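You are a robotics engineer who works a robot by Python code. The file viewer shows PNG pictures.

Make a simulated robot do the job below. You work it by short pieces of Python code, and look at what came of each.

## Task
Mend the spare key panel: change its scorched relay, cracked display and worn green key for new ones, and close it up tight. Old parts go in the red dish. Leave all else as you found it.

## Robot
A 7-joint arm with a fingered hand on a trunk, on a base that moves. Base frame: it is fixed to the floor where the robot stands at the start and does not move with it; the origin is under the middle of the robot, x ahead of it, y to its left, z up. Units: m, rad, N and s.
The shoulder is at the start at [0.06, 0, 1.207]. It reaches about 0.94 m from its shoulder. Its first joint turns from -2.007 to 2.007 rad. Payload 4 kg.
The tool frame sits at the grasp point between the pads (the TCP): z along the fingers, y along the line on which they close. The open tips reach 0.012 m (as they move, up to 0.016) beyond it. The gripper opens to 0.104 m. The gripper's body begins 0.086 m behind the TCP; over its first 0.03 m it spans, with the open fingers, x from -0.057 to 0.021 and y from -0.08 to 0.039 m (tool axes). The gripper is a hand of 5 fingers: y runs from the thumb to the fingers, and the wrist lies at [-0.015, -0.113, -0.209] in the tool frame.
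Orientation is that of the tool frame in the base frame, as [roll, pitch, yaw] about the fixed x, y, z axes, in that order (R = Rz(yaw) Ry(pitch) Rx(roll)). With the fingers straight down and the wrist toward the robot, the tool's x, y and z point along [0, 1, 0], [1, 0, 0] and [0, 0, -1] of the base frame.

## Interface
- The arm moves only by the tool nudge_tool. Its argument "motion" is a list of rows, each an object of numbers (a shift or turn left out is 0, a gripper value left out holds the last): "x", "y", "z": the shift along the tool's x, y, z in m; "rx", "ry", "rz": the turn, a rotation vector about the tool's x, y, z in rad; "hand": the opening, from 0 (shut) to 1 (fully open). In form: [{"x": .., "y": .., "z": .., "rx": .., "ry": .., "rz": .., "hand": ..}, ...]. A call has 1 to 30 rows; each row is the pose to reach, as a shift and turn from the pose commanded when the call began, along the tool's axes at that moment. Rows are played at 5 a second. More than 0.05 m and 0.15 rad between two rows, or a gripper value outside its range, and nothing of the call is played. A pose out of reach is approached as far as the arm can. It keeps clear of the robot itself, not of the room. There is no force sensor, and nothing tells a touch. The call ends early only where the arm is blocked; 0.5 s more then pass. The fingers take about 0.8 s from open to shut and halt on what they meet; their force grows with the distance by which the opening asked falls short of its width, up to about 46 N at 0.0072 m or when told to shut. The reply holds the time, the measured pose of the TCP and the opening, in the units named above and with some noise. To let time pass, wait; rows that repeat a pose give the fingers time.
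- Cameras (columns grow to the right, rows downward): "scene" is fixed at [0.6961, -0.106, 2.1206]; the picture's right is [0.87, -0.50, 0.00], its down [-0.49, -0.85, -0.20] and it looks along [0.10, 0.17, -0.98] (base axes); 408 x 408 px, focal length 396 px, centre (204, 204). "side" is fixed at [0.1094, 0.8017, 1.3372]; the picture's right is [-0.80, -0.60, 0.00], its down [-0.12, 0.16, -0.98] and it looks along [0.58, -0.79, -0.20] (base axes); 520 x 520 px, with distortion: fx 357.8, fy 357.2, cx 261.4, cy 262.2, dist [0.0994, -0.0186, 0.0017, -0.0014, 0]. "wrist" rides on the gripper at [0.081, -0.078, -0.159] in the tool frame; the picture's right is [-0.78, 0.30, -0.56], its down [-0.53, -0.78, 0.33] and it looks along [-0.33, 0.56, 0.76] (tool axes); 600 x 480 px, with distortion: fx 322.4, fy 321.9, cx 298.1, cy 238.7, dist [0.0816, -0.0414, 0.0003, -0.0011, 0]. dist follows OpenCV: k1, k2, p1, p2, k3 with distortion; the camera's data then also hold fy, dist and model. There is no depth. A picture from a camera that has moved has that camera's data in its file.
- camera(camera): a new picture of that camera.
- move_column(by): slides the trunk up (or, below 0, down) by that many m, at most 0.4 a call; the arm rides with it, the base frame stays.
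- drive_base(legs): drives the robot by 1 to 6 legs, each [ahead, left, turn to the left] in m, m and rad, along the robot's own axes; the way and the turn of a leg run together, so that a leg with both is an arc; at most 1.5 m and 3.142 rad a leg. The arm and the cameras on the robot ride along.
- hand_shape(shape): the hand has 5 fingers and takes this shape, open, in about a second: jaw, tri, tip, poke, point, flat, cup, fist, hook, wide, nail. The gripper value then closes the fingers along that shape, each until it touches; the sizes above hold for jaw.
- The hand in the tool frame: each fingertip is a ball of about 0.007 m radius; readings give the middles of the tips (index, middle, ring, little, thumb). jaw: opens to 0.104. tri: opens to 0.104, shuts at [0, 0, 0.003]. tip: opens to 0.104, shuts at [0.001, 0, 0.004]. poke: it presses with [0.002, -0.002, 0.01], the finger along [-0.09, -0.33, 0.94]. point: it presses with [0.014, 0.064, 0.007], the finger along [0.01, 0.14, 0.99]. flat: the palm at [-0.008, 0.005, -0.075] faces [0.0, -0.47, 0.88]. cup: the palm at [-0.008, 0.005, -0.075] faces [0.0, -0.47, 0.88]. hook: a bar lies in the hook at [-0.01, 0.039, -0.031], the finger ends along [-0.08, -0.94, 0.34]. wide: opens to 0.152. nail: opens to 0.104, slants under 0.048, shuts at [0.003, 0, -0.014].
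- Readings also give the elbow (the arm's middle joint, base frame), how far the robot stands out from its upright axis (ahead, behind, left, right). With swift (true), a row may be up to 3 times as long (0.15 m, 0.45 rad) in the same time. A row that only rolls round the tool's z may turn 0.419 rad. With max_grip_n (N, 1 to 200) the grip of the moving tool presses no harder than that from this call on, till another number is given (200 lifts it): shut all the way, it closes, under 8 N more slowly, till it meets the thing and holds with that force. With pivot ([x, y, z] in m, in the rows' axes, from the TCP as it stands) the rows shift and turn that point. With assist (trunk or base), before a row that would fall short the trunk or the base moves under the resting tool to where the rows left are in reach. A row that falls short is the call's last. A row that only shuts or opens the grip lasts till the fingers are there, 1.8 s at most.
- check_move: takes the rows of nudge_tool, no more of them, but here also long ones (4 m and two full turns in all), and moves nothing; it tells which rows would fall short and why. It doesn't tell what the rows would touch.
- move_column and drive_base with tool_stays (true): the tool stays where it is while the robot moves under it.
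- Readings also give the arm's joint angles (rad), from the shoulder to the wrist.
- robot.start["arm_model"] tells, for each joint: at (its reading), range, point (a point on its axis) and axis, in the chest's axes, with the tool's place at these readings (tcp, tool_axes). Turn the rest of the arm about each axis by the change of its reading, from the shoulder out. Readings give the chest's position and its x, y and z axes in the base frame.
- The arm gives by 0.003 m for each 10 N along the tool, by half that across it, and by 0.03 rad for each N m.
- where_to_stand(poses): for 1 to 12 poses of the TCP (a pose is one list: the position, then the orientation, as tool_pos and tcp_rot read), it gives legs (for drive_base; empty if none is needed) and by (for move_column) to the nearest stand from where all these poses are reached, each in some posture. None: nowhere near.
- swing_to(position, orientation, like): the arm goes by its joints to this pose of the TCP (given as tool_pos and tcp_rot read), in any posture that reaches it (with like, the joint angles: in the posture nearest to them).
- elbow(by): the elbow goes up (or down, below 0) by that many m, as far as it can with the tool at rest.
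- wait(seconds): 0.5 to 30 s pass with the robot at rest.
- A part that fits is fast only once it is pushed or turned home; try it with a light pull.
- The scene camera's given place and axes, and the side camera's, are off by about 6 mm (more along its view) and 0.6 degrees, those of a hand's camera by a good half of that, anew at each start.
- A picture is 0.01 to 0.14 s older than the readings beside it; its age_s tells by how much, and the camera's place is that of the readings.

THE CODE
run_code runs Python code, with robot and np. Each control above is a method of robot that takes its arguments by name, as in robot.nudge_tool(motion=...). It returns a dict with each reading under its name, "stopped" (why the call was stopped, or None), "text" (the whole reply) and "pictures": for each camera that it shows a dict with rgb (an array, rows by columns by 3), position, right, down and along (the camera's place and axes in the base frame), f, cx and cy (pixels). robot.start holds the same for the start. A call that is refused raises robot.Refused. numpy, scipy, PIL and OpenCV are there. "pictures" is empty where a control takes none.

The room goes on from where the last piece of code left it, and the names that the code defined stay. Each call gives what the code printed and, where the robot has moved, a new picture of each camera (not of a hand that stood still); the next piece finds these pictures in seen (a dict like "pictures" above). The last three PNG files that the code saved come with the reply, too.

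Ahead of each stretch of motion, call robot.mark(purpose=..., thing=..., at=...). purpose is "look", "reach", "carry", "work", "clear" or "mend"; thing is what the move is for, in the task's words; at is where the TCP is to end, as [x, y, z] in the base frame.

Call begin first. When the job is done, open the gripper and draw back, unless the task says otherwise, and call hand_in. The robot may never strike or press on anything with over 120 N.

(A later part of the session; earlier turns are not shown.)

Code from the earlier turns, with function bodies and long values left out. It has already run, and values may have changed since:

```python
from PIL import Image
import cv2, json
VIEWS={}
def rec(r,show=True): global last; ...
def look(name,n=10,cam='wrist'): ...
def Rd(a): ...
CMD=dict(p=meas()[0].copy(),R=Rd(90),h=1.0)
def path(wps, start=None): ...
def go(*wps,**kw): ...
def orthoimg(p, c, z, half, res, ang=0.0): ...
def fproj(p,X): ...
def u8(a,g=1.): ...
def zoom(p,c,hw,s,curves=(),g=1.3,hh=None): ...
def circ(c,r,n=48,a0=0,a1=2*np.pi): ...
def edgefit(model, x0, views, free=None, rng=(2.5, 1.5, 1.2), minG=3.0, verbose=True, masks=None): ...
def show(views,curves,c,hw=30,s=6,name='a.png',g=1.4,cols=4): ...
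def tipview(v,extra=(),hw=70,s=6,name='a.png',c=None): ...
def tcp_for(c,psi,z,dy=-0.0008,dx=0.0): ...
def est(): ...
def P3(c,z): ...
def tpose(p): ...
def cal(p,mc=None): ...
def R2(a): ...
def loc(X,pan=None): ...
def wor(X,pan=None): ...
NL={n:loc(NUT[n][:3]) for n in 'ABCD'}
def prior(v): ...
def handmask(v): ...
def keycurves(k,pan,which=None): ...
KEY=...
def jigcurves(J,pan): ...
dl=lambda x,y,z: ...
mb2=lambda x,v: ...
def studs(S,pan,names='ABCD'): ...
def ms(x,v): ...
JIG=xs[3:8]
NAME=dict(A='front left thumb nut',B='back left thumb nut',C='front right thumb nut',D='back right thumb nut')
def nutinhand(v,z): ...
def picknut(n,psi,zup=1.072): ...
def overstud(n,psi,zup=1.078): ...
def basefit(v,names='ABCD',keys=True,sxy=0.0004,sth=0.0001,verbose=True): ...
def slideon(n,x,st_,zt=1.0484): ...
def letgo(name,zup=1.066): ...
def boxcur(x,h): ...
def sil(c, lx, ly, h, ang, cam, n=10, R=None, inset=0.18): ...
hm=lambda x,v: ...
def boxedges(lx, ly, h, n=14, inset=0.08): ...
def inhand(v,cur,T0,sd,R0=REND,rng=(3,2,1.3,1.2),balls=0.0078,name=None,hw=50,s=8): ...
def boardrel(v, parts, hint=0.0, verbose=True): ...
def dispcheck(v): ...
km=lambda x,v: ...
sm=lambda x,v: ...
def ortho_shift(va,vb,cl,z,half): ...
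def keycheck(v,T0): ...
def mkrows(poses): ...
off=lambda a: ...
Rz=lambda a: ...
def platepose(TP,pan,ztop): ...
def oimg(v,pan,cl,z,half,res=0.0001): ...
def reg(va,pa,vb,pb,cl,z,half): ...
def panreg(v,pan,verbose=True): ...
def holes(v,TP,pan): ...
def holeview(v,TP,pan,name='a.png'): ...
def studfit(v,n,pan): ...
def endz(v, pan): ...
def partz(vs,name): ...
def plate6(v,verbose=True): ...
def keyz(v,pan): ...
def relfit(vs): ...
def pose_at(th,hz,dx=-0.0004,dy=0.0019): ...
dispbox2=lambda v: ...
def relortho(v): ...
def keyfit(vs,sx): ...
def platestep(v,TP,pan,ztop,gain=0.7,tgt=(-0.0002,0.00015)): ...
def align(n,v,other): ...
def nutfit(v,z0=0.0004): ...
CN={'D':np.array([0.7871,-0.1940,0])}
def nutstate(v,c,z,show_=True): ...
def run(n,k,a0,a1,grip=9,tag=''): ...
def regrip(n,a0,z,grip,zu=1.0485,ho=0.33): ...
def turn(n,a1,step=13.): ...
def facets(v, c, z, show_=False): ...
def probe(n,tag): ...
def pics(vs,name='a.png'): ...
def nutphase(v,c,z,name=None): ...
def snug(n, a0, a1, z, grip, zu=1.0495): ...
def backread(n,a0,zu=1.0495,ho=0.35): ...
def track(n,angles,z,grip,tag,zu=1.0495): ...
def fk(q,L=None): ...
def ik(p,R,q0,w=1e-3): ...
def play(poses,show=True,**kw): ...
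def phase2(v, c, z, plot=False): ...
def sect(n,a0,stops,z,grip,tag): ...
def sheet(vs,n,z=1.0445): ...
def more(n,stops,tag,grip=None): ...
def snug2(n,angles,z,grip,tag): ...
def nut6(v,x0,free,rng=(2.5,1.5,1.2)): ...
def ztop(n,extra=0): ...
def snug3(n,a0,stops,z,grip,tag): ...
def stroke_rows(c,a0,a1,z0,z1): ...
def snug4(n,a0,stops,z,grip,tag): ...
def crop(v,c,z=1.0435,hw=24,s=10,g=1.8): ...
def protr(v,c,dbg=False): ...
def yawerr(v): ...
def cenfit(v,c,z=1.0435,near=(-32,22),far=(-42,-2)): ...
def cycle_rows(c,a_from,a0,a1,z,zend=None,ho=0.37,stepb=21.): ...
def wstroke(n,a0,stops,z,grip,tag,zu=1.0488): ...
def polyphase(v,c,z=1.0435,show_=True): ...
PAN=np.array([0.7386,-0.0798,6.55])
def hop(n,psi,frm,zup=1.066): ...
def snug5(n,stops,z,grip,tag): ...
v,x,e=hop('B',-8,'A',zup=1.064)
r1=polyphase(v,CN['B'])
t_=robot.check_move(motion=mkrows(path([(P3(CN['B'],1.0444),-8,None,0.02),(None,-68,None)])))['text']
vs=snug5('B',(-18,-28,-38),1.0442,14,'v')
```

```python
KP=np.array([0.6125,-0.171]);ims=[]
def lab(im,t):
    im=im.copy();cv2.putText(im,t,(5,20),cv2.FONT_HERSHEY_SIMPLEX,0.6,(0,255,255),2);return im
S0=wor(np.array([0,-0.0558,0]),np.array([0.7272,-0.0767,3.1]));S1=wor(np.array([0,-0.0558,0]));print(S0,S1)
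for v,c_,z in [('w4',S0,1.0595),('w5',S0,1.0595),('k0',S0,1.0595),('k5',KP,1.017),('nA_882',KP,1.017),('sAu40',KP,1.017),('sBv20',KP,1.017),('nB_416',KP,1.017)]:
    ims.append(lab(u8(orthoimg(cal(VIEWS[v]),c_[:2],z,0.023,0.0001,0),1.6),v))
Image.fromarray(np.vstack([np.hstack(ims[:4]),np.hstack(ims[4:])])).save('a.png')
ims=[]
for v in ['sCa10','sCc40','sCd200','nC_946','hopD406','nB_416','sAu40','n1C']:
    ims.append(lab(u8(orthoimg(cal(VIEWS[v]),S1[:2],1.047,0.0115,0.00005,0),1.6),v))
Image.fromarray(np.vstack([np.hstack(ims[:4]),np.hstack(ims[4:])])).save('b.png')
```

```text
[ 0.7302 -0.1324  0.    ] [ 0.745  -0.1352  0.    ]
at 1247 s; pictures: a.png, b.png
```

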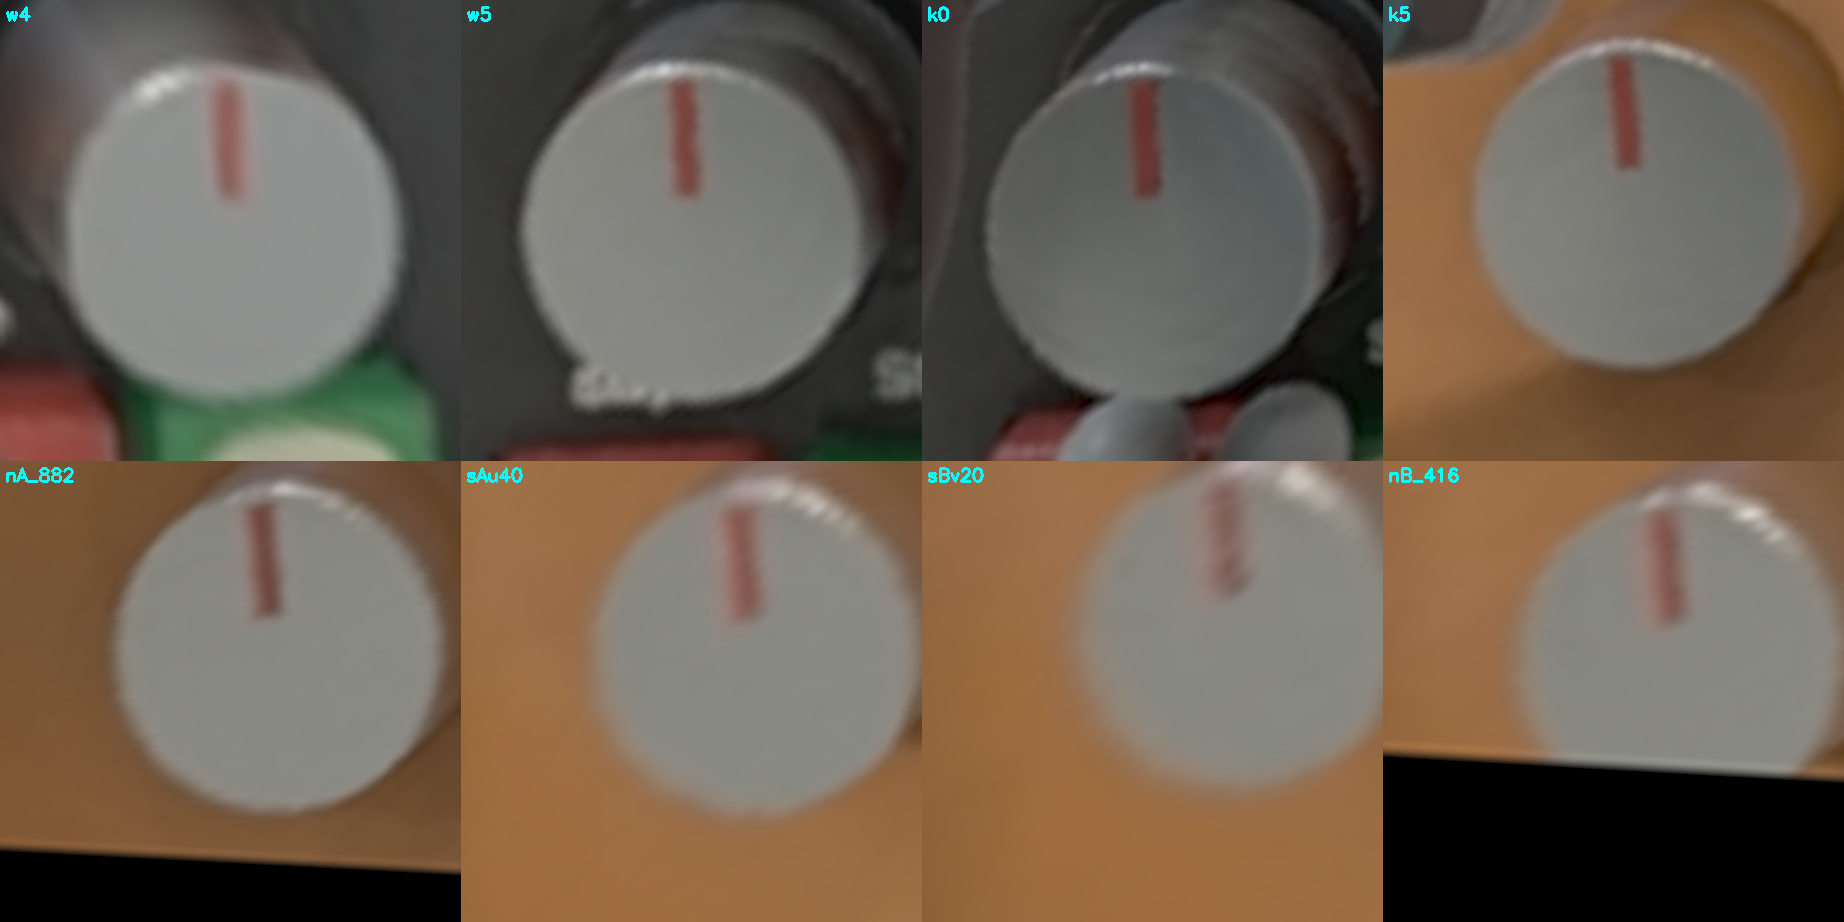

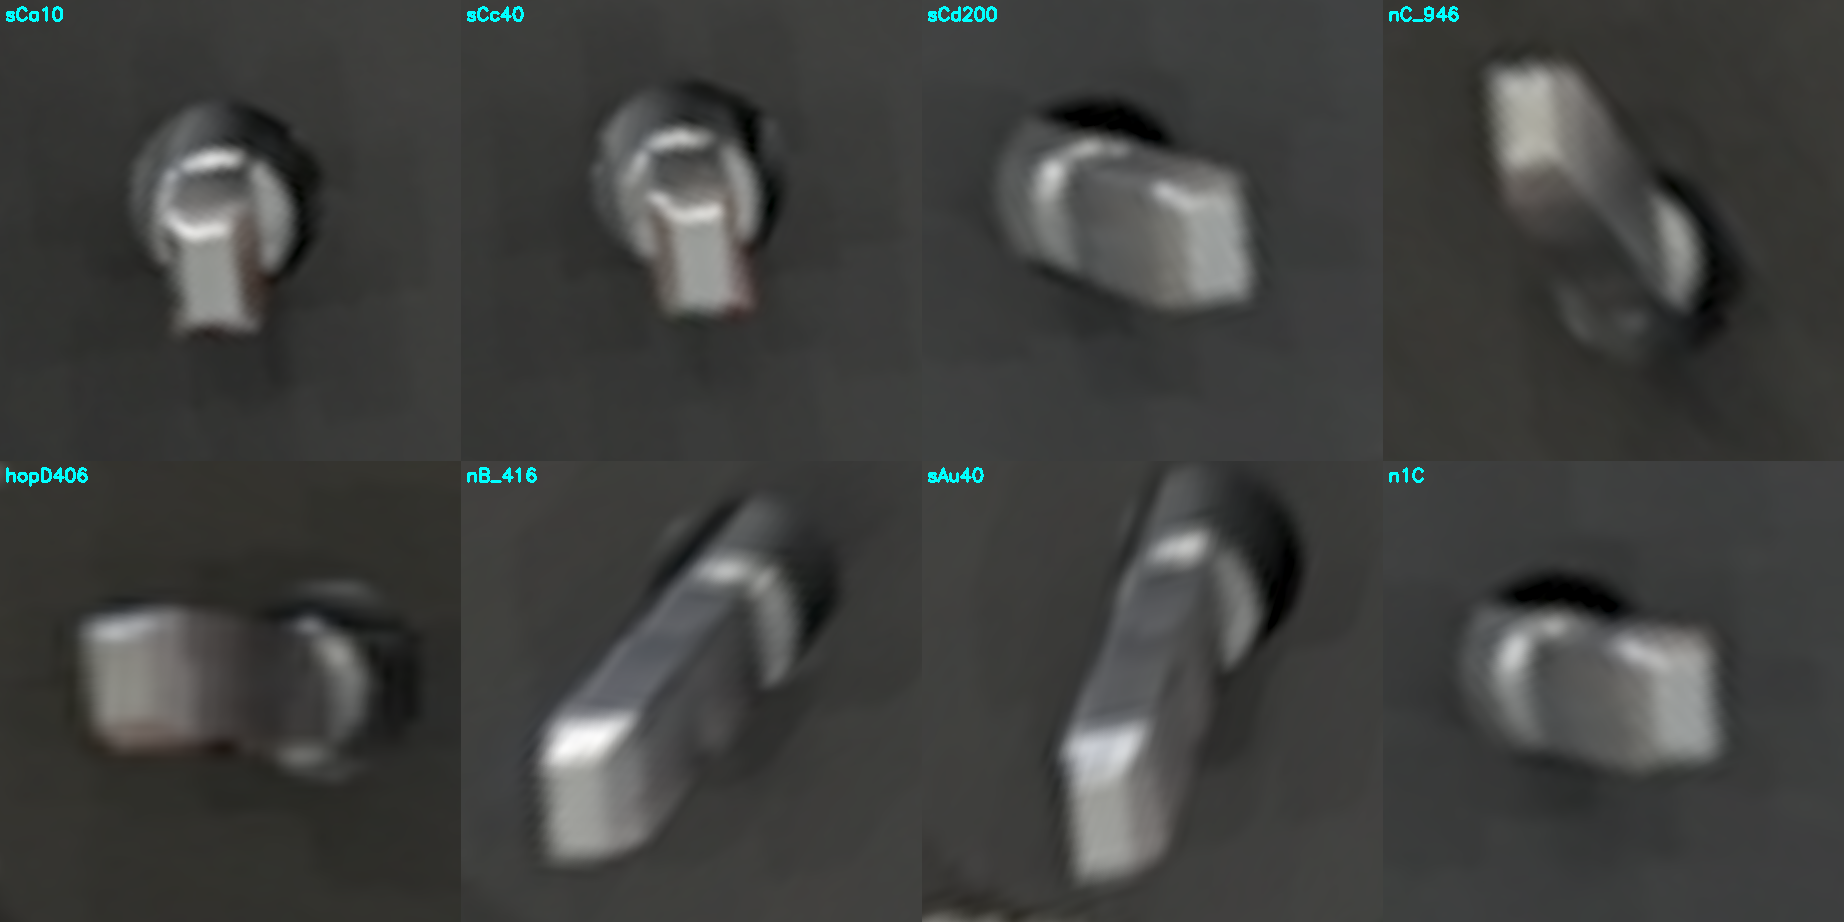

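```python
def knobtop(v,c,z):
    p=cal(VIEWS[v]);cam=p['position'];a0=np.arctan2(*(cam[:2]-c[:2])[::-1])
    return a0
vs=['k5','nA_882','nA_1298','sAu40','sBv20','nB_1248','sAa4','sBk40']
x=np.array([0.6145,-0.1690,1.0135,0.0168])
x=edgefit(lambda x:[circ(x[:3],x[3],48)],x,vs,rng=(5,3,1.5));KN=x.copy()
show(vs,[circ(x[:3],x[3],48),(circ([x[0],x[1],0.9965],x[3],48),(255,0,0))],x[:3]-[0,0,0.008],hw=45,s=5,name='a.png')
x0=edgefit(lambda x:[circ(x[:3],x[3],48)],[0.7302,-0.1324,1.0595,0.0168],['w4','w5','k0'],rng=(3,1.5))
def blade(x):
    Rm=R2(x[3]*1e3);q=np.array([[-1,-1],[1,-1],[1,1],[-1,1],[-1,-1]])*[0.0013,0.0023];P=np.c_[q@Rm.T+x[:2],np.full(5,x[2])]
    return [np.linspace(P[i],P[i+1],8)[1:-1] for i in range(4)]
vb=['sCa10','sCc40','sCd200','nC_946','hopD406','nB_416','sAu40','n1C']
obs={'sCa10':(210,280),'sCc40':(702-461,265),'sCd200':(1215-922,245),'nC_946':(1525-1383,120),'hopD406':(125,680-461),'nB_416':(585-461,810-461),'sAu40':(1110-922,825-461),'n1C':(1682-1383,705-461)}
Am=[];bm=[]
for v,(u_,w_) in obs.items():
    cam=cal(VIEWS[v])['position'];P=np.r_[S1[0]+(u_-230)*5e-5,S1[1]-(w_-230)*5e-5,1.047];d=(P-cam)/np.linalg.norm(P-cam);M=np.eye(3)-np.outer(d,d);Am.append(M);bm.append(M@cam)
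SH=np.linalg.lstsq(np.vstack(Am),np.concatenate(bm),rcond=None)[0];print('blade top',SH,'local',loc(SH))
show(vb,blade(np.r_[SH,6.6e-3]),SH-[0,0,0.006],hw=22,s=10,name='b.png')
```

```text
fit [ 0.6132 -0.1704  1.0126  0.0167] n 333 med 0.32
fit [ 0.7303 -0.1326  1.0592  0.0169] n 139 med 0.13
blade top [ 0.7447 -0.1352  1.0535] local [-0.0002 -0.0557  1.0535]
at 1247 s; pictures: a.png, b.png
```

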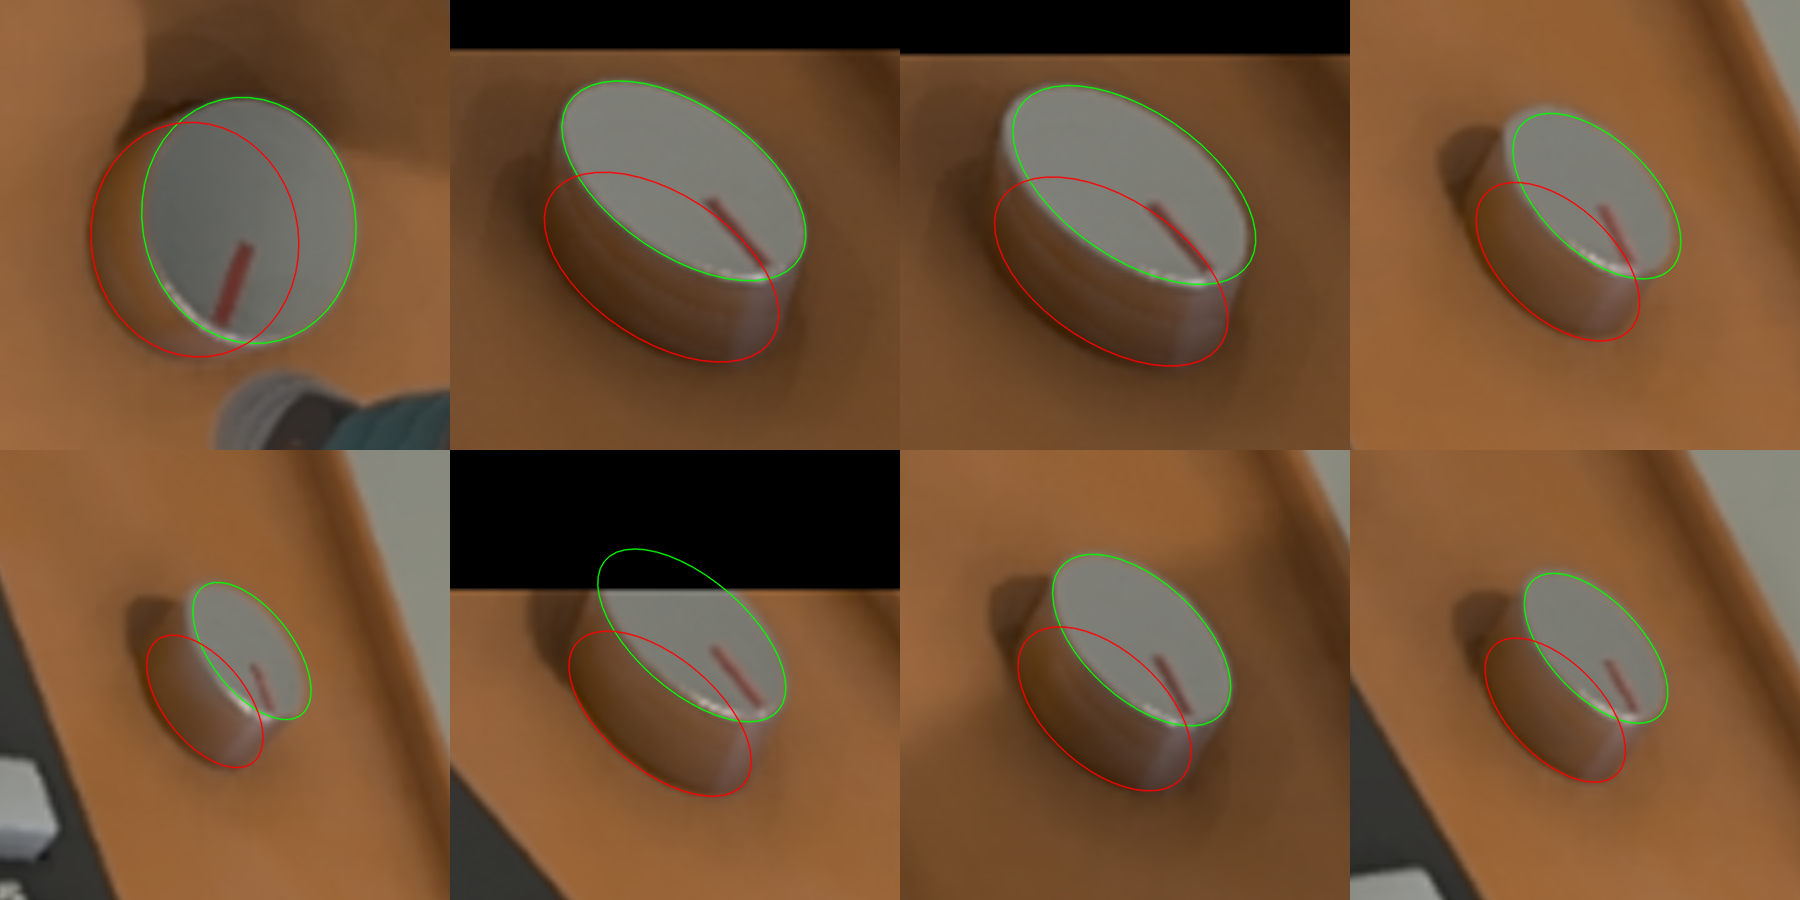

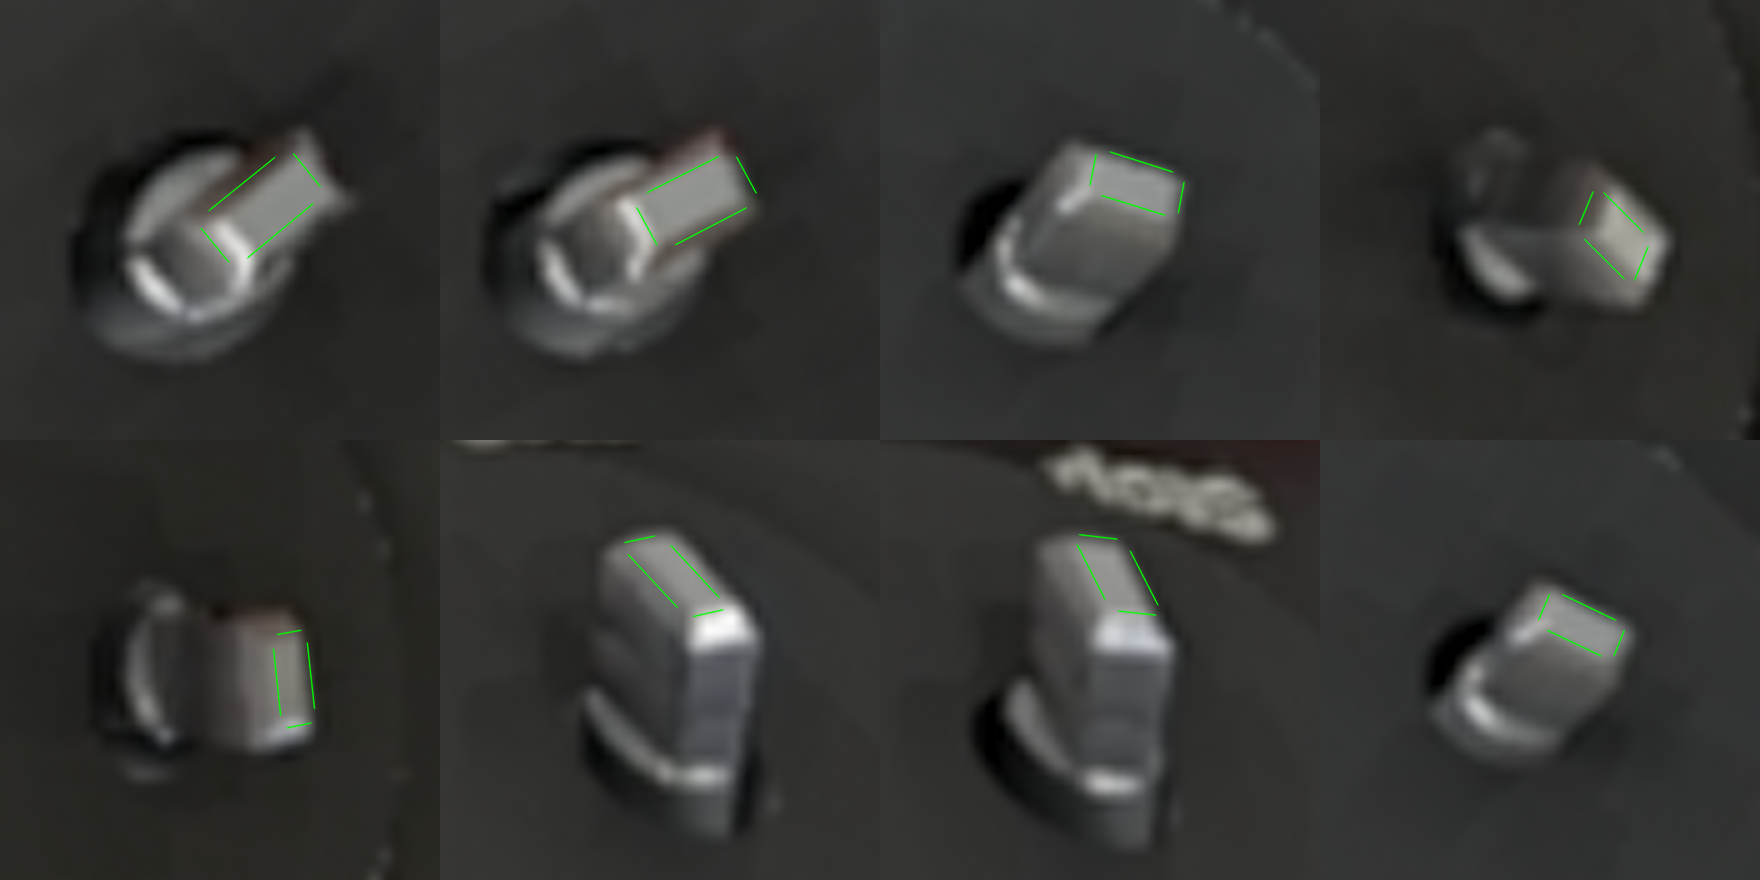

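```python
p=CMD['p'].copy();robot.mark(purpose='clear',thing=NAME['B'],at=[p[0],p[1],1.066])
play([(p,CMD['R'],0.33)]+path([(P3(p,1.066),None,0.33,0.011)],start=(p,CMD['R'],0.33)),show=False)
v='Bend2';look(v,10);prior(v);print('B',polyphase(v,CN['B'])[:3])
robot.mark(purpose='reach',thing='knob',at=[KN[0],KN[1],1.009])
wps=[(P3(p[:2]+[-0.015,-0.018],1.074),None,0.35,0.03),(P3(KN[:2]+[0.008,0.012],1.062),3,0.5,0.04),(P3(KN[:2],1.036),3,0.5,0.016)]
t_=robot.check_move(motion=mkrows(path(wps+[(P3(KN[:2],1.009),3,0.5,0.016)])))['text'];print(t_);assert 'every row is in reach' in t_
go(*wps)
v='kn0';look(v,10);prior(v)
x=edgefit(lambda x:[circ(x[:3],x[3],48)],KN,[v],free=[0,1,3],rng=(5,2.5,1.2));e=tpose(VIEWS[v])[0]-CMD['p'];print('hand err',e*1e3)
tipview(v,[circ(x[:3],x[3],48)],hw=80,s=5,name='a.png');
```

```text
B (17.8, 0.16, 261)
every row is in reach
fingertips at the last pose, as now bent (base frame): [[0.624, -0.195, 1.005], [0.606, -0.196, 1.006], [0.588, -0.166, 1.065], [0.576, -0.166, 1.071], [0.611, -0.146, 1.006]]
t 1251.4 cmd [ 0.6132 -0.1704  1.036 ] 3.0 | err mm [ 0.7 -2.4  1.2] mrad [-4.   2.9  2.9] | read-meas [-0.5  1.3  0.3] gap 0.0512 q [-0.653, 0.656, -1.47, 2.054, 0.316, 0.559, 0.653] stop None
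fit [ 0.6135 -0.1711  1.0126  0.0168] n 48 med 0.08
hand err [ 0.6656 -2.4906  1.6117]
at 1251 s; pictures: scene, wrist, side, a.png
```

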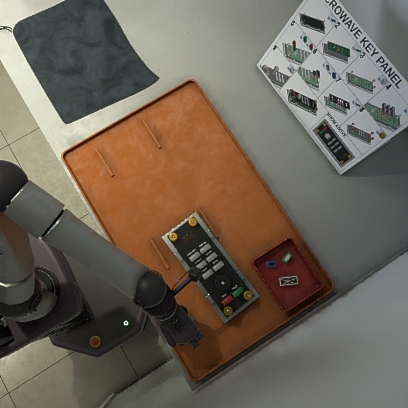

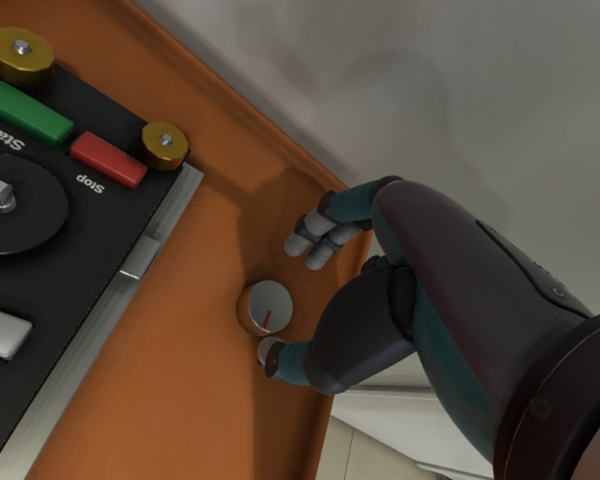

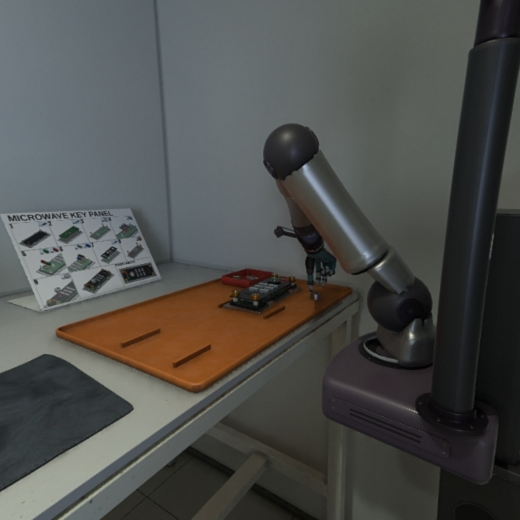

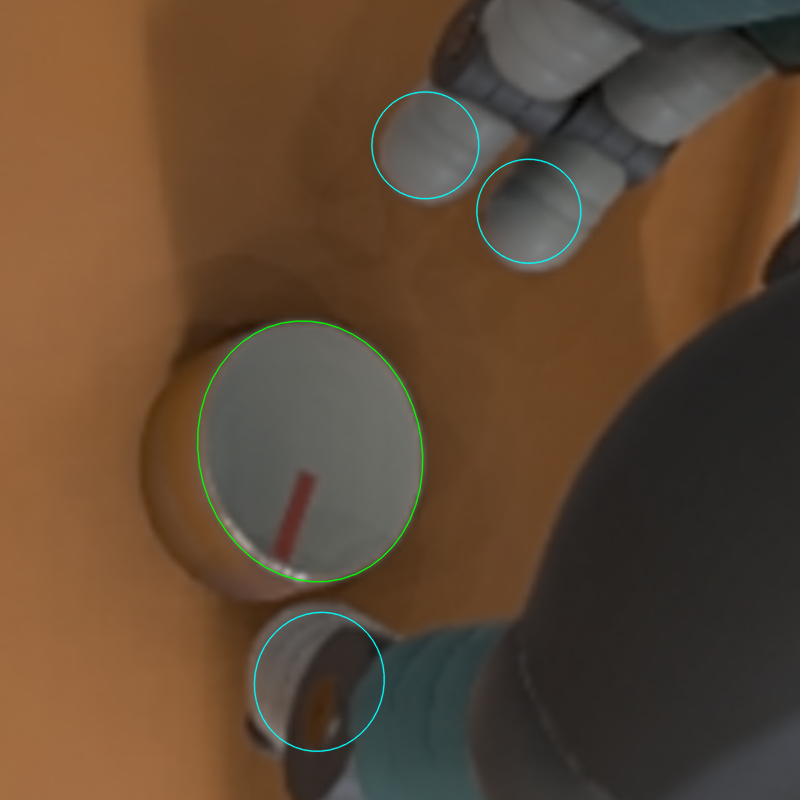

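```python
t=tcp_for(x,3,1.0084,dy=-0.0007)-np.r_[e[:2]*0.7,0]
go((t+[0,0,0.009],3,0.46,0.02),(t,3,0.42,0.005),(None,None,0.2),max_grip_n=7.5)
v='kn1';look(v,12);prior(v)
def knobfit(v,x0,free=(0,1,2),r=0.01685,rng=(3,1.5,1.2)):
    MK=handmask(v)
    def mk(v_,ci,cu,uv):
        ti=np.clip(np.round(uv).astype(int),0,[599,479]);return ~MK[ti[:,1],ti[:,0]]
    cam=cal(VIEWS[v])['position'];a0=np.arctan2(*(cam[:2]-x0[:2])[::-1])
    arc=lambda c,r,a,b,n:np.c_[c[0]+r*np.cos(np.linspace(a,b,n)),c[1]+r*np.sin(np.linspace(a,b,n)),np.full(n,c[2])]
    m=lambda x:[circ(x[:3],r,90),arc(x[:3]-[0,0,0.0159],r+0.0002,a0-1.2,a0+1.2,30)]
    x=edgefit(lambda x:m(x)[:1],x0,[v],free=list(free),rng=rng,masks=mk,verbose=False);tp,R=tpose(VIEWS[v])
    p=cal(VIEWS[v]);o=orthoimg(p,x[:2],x[2],0.016,0.0001,0);w=np.clip((o[...,0]-0.5*(o[...,1]+o[...,2]))/(o.sum(2)+1)-0.04,0,None)*(np.hypot(*np.mgrid[-160:161,-160:161])<148)
    yy,xx=np.mgrid[-160:161,-160:161];cx,cy=(w*xx).sum()/w.sum(),(w*yy).sum()/w.sum();C=np.cov(np.stack([xx.ravel(),-yy.ravel()]),aweights=w.ravel());ev=np.linalg.eigh(C)[1][:,1];ev*=np.sign(ev[1])
    return x,R.T@(x[:3]-tp),np.degrees(np.arctan2(-cx,-cy)),np.degrees(np.arctan2(-ev[0],ev[1])),m
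for fr in((0,1),(0,1,2)):
    xk,T,a1,a2,m=knobfit(v,np.r_[x[:2],1.0126],fr);print(xk,T*1e3,a1,a2)
print(np.array(last['fingertips'])[[0,1,4]]*1e3)
xk,T1,a1,a2,m=knobfit(v,np.r_[x[:2],1.0126],(0,1))
tipview(v,m(xk),hw=60,s=7,name='a.png');
```

```text
t 1254.1 cmd [ 0.6131 -0.1701  1.0084] 3.0 | err mm [ 0.6 -2.8  0.9] mrad [-4.3  0.9  1.9] | read-meas [-0.3  1.3 -0.6] gap 0.0315 q [-0.595, 0.684, -1.379, 2.084, 0.354, 0.482, 0.658] stop None
[ 0.6133 -0.1739  1.0126] [-0.489   0.9301 -3.3011] 10.60521729390869 6.9157797424346015
[ 0.6134 -0.1739  1.0127] [-0.4255  0.8806 -3.4126] 10.633025880098609 6.917428871793023
[[  7.9  20.8   3.9]
 [ -9.6  21.5   3.6]
 [  0.5 -21.5   2.3]]
at 1254 s; pictures: scene, wrist, side, a.png
```

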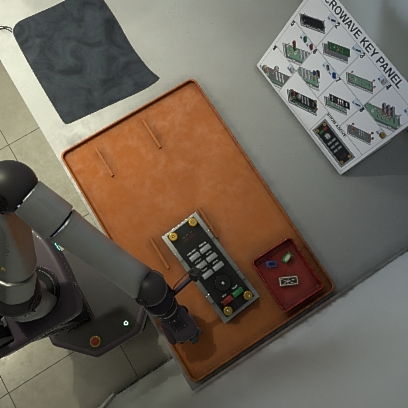

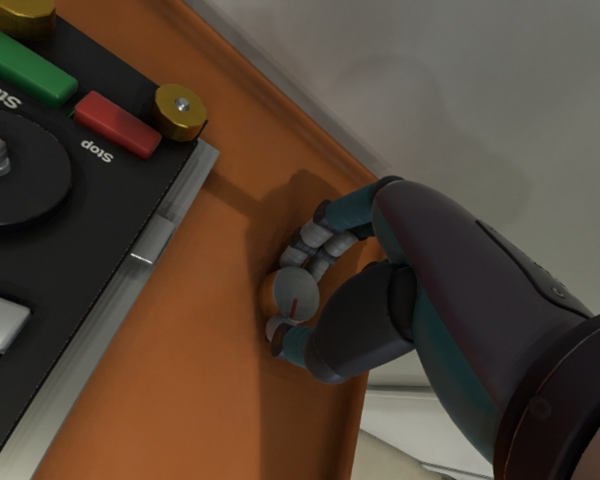

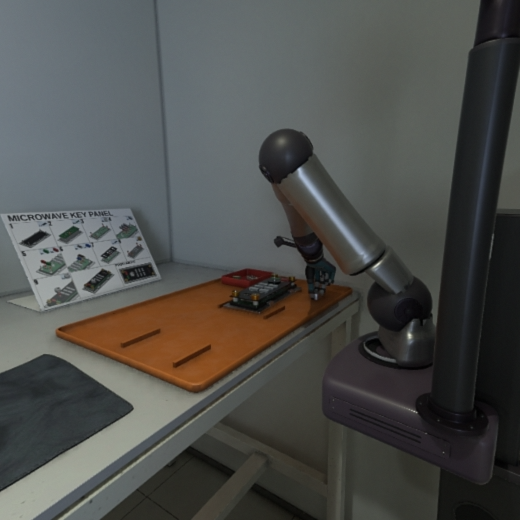

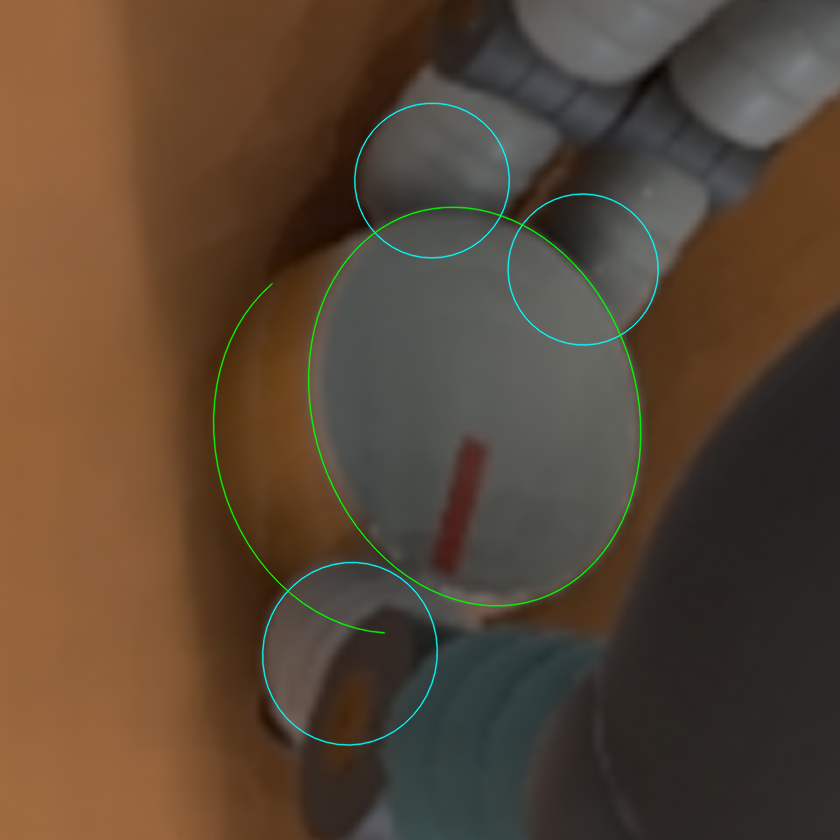

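```python
p=CMD['p'].copy();robot.mark(purpose='carry',thing='knob',at=[SH[0],SH[1],1.056])
tgt=np.r_[SH[:2]-(Rd(2)@T1)[:2]-[0.0008,-0.002],1.098]
go((p+[0,0,0.016],None,None,0.008),(p+[0.012,0.003,0.055],None,None,0.022),(P3(tgt[:2]-[0.02,0.005],1.1),2,None,0.035),(tgt,2,None,0.012),max_grip_n=7.5)
v='kn2';look(v,12);prior(v)
def pointer(v,x):
    o=orthoimg(cal(VIEWS[v]),x[:2],x[2],0.016,0.0001,0);yy,xx=np.mgrid[-160:161,-160:161];rr=np.hypot(xx,yy)
    w=np.clip((o[...,0]-0.5*(o[...,1]+o[...,2]))/(o.sum(2)+1)-0.05,0,None)*(rr<140)*(np.abs(xx)<60)*(yy<0)
    cx,cy=(w*xx).sum()/w.sum(),(w*yy).sum()/w.sum();C=np.cov(np.stack([xx.ravel(),-yy.ravel()]),aweights=w.ravel());ev=np.linalg.eigh(C)[1][:,1];ev*=np.sign(ev[1])
    return round(np.degrees(np.arctan2(-cx,-cy)),1),round(np.degrees(np.arctan2(-ev[0],ev[1])),1)
tp,R=tpose(VIEWS[v]);x0_=tp+R@T1
for fr in((0,1,2),(0,1)):
    xk,T,_,_,m=knobfit(v,x0_,fr);print(xk,T*1e3,pointer(v,xk))
print('orig',pointer('k0',knobfit('k0',np.array([0.7303,-0.1326,1.0592]),(0,1))[0]),'kn1',pointer('kn1',knobfit('kn1',np.r_[0.6133,-0.1739,1.0126],(0,1))[0]))
pan=basefit(v,names='CD',keys=True,sxy=0.002,sth=0.0002);s_=wor(np.array([-0.0002,-0.0557,1.0535]),pan);print('shaft',s_)
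tipview(v,m(xk)+[(b_,(255,0,0)) for b_ in blade(np.r_[s_,pan[2]*1e-3])],hw=70,s=7,name='a.png');
```

```text
t 1256.7 cmd [ 0.7444 -0.1323  1.098 ] 2.0 | err mm [ 1.1 -2.8 -1.1] mrad [ 0.6 -0.4  1.9] | read-meas [-0.2  1.3  1.8] gap 0.0315 q [-0.602, 0.81, -1.403, 1.602, 0.337, 0.946, 0.843] stop None
[ 0.7447 -0.1368  1.1001] [-0.998   1.6271 -2.0073] (np.float64(11.0), np.float64(6.2))
[ 0.7453 -0.1363  1.1014] [-0.3579  1.1726 -3.3012] (np.float64(10.6), np.float64(6.2))
orig (np.float64(6.3), np.float64(3.0)) kn1 (np.float64(10.7), np.float64(7.0))
joint [738.54 -80.24   6.69] n [177] med 0.19
shaft [ 0.7448 -0.1356  1.0535]
at 1257 s; pictures: scene, wrist, side, a.png
```

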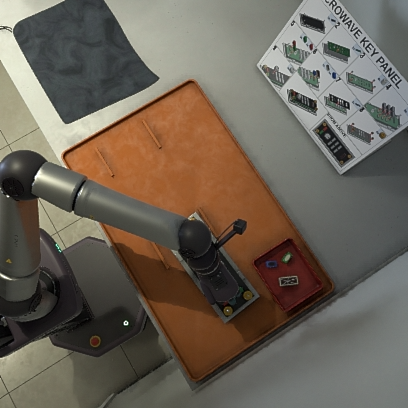

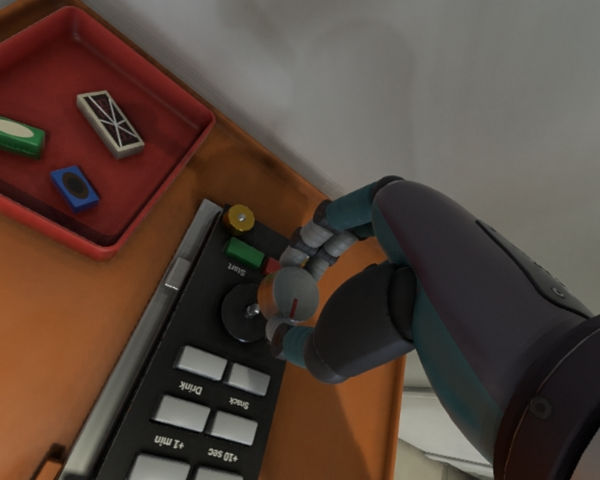

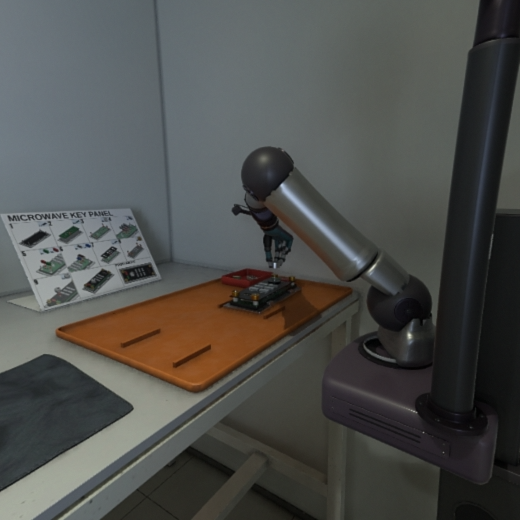

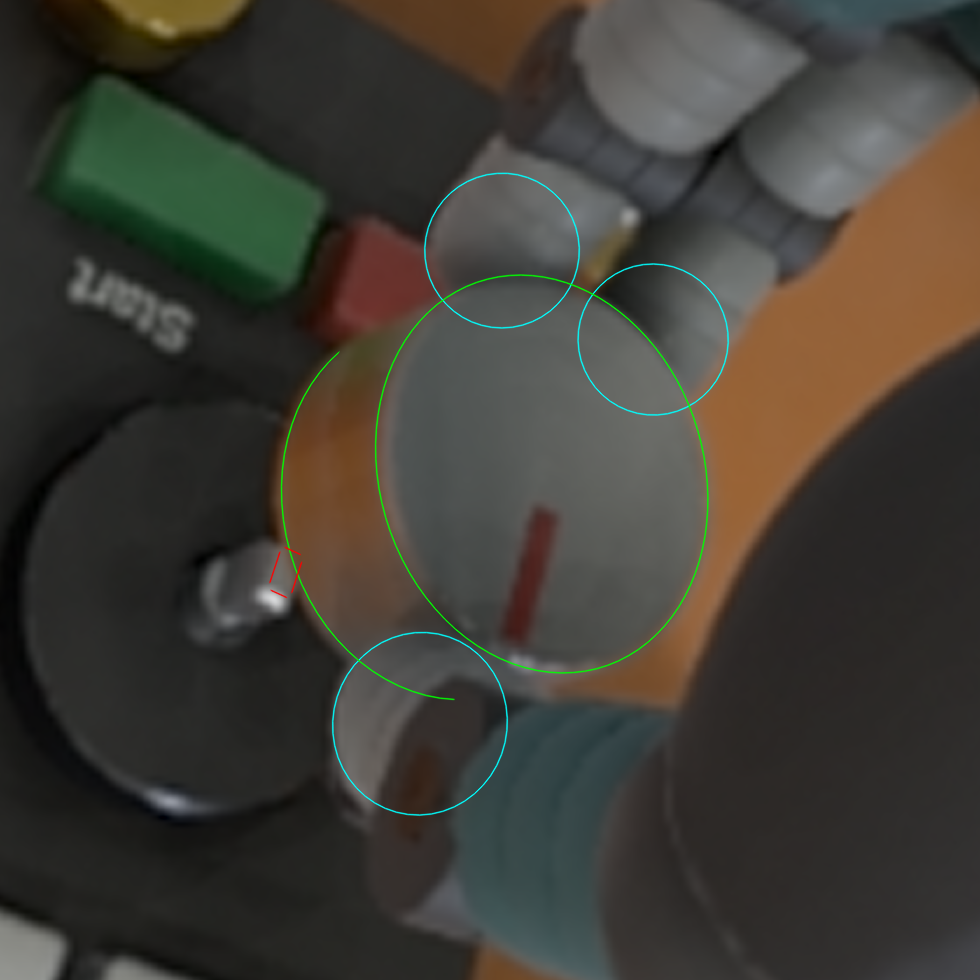

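```python
# bias of this measure, from the knob as it first sat
PANn=PAN.copy();PAN=np.array([0.7272,-0.0767,3.1]);pk=basefit('k0',names='',keys=True,sxy=0.002,sth=0.0001);PAN=PANn
kb=knobfit('k0',np.array([0.7303,-0.1326,1.0592]),(0,1))[0]-wor(np.array([-0.0002,-0.0557,1.0592]),pk);print('seated knob minus shaft',kb*1e3)
p=CMD['p']+np.r_[s_[:2]-xk[:2],0]
go((P3(p,1.076),None,None,0.012),(P3(p,1.0688),None,None,0.004))
v='kn3';look(v,12);prior(v);tp,R=tpose(VIEWS[v])
xk,T,_,_,m=knobfit(v,tp+R@T1,(0,1));print(xk,T*1e3,pointer(v,xk))
pan=basefit(v,names='D',keys=True,sxy=0.002,sth=0.0001);s_=wor(np.array([-0.0002,-0.0557,1.0535]),pan);print('shaft',s_,'knob-shaft',(xk-s_)*1e3, 'stud D resid',(studfit(v,'D',pan)[:2]-wor(NL['D'],pan)[:2])*1e3)
p_=cal(VIEWS[v]);Image.fromarray(zoom(p_,(250,300),170,3,[fproj(p_,c_) for c_ in m(xk)+keycurves(KEY,pan)+jigcurves(JIG,pan)+[circ([*s_[:2],1.039],0.021,60)]],1.6)).save('a.png')
```

```text
joint [727.14 -76.88   2.98] n [128] med 0.26
seated knob minus shaft [0.1494 0.0953 0.    ]
t 1257.9 cmd [ 0.7439 -0.1315  1.0688] 2.0 | err mm [ 1.4 -3.7 -0.3] mrad [ 2.  -0.7  2.8] | read-meas [-1.3  1.6 -0.8] gap 0.0315 q [-0.597, 0.853, -1.379, 1.649, 0.384, 0.887, 0.838] stop None
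[ 0.7442 -0.1362  1.0717] [-0.7482  0.9371 -3.3013] (np.float64(10.9), np.float64(7.7))
joint [738.58 -80.86   6.65] n [144] med 0.17
shaft [ 0.7448 -0.1362  1.0535] knob-shaft [-0.6777 -0.0158 18.1715] stud D resid [0.6707 1.4774]
at 1258 s; pictures: scene, wrist, side, a.png
```

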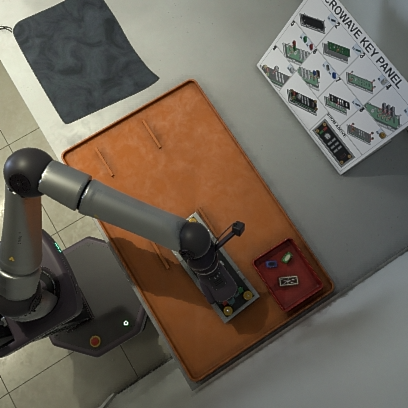

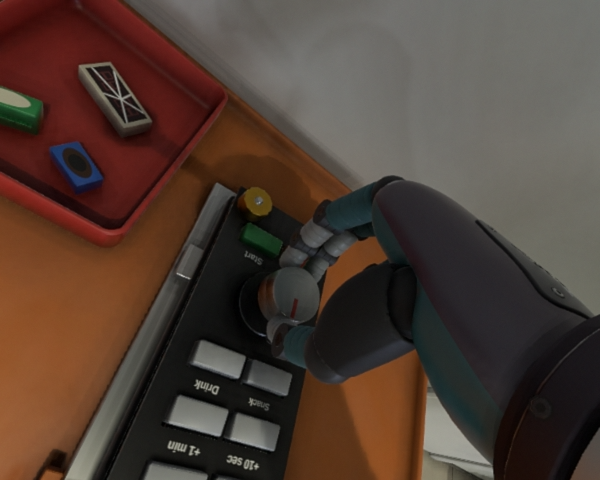

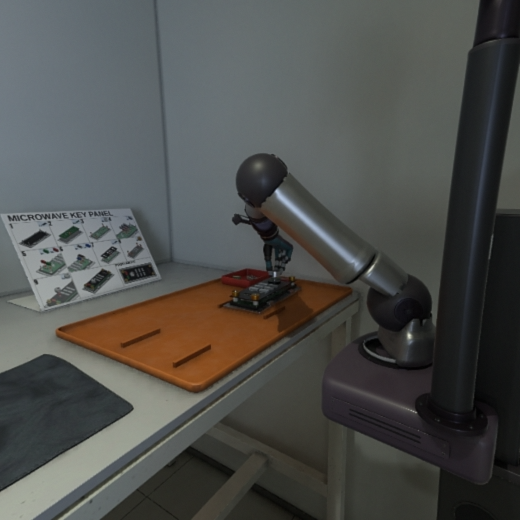

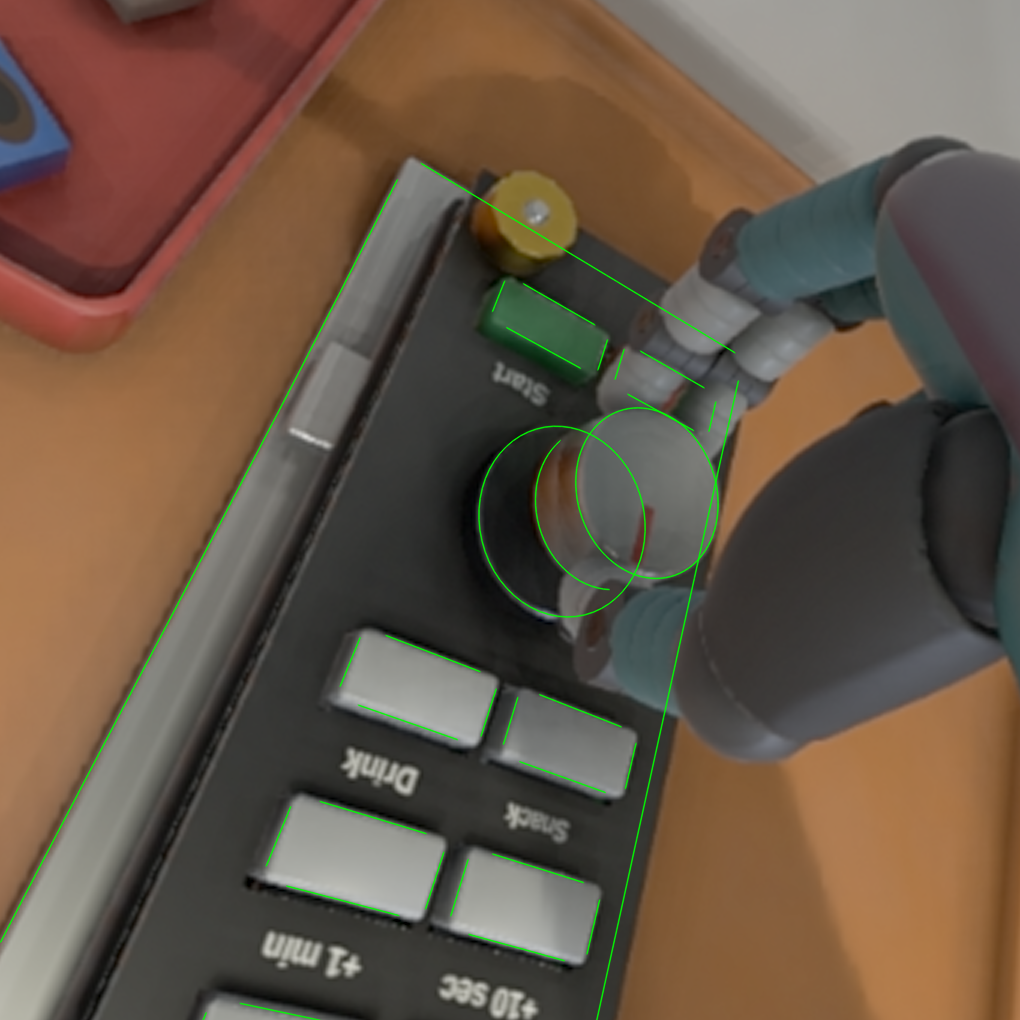

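```python
p=CMD['p']+[0.0005,0.0001,0];robot.mark(purpose='work',thing='knob',at=[p[0],p[1],1.056])
go((P3(p,1.0668),None,None,0.002),(P3(p,1.061),None,None,0.002),max_grip_n=10)
v='kn4';look(v,12);prior(v);tp,R=tpose(VIEWS[v])
for fr in((0,1,2),(0,1)):
    xk,T,_,_,m=knobfit(v,tp+R@T1,fr);print(xk,T*1e3,pointer(v,xk))
print('dz',(est()-CMD['p'])*1e3,np.array(last['fingertips'])[[0,1,4]]*1e3)
Image.fromarray(np.hstack([tipview(k,(),hw=60,s=6,name=None) for k in('kn3','kn4')])).save('a.png')
```

```text
t 1259.4 cmd [ 0.7444 -0.1314  1.061 ] 2.0 | err mm [ 2.  -2.9  0.2] mrad [ 2.2 -2.5  4. ] | read-meas [-1.9  1.   0.9] gap 0.0288 q [-0.593, 0.862, -1.368, 1.658, 0.391, 0.871, 0.843] stop None
[ 0.7466 -0.1333  1.0687] [ 0.9801 -1.2276 -6.7178] (np.float64(8.5), np.float64(6.2))
[ 0.7453 -0.1351  1.0652] [-0.415   0.5131 -3.3   ] (np.float64(10.9), np.float64(6.2))
dz [ 1.2325 -3.147   0.947 ] [[  8.9  20.6   4.1]
 [ -8.6  20.6   3.1]
 [ -0.1 -20.2   3.2]]
at 1259 s; pictures: scene, wrist, side, a.png
```

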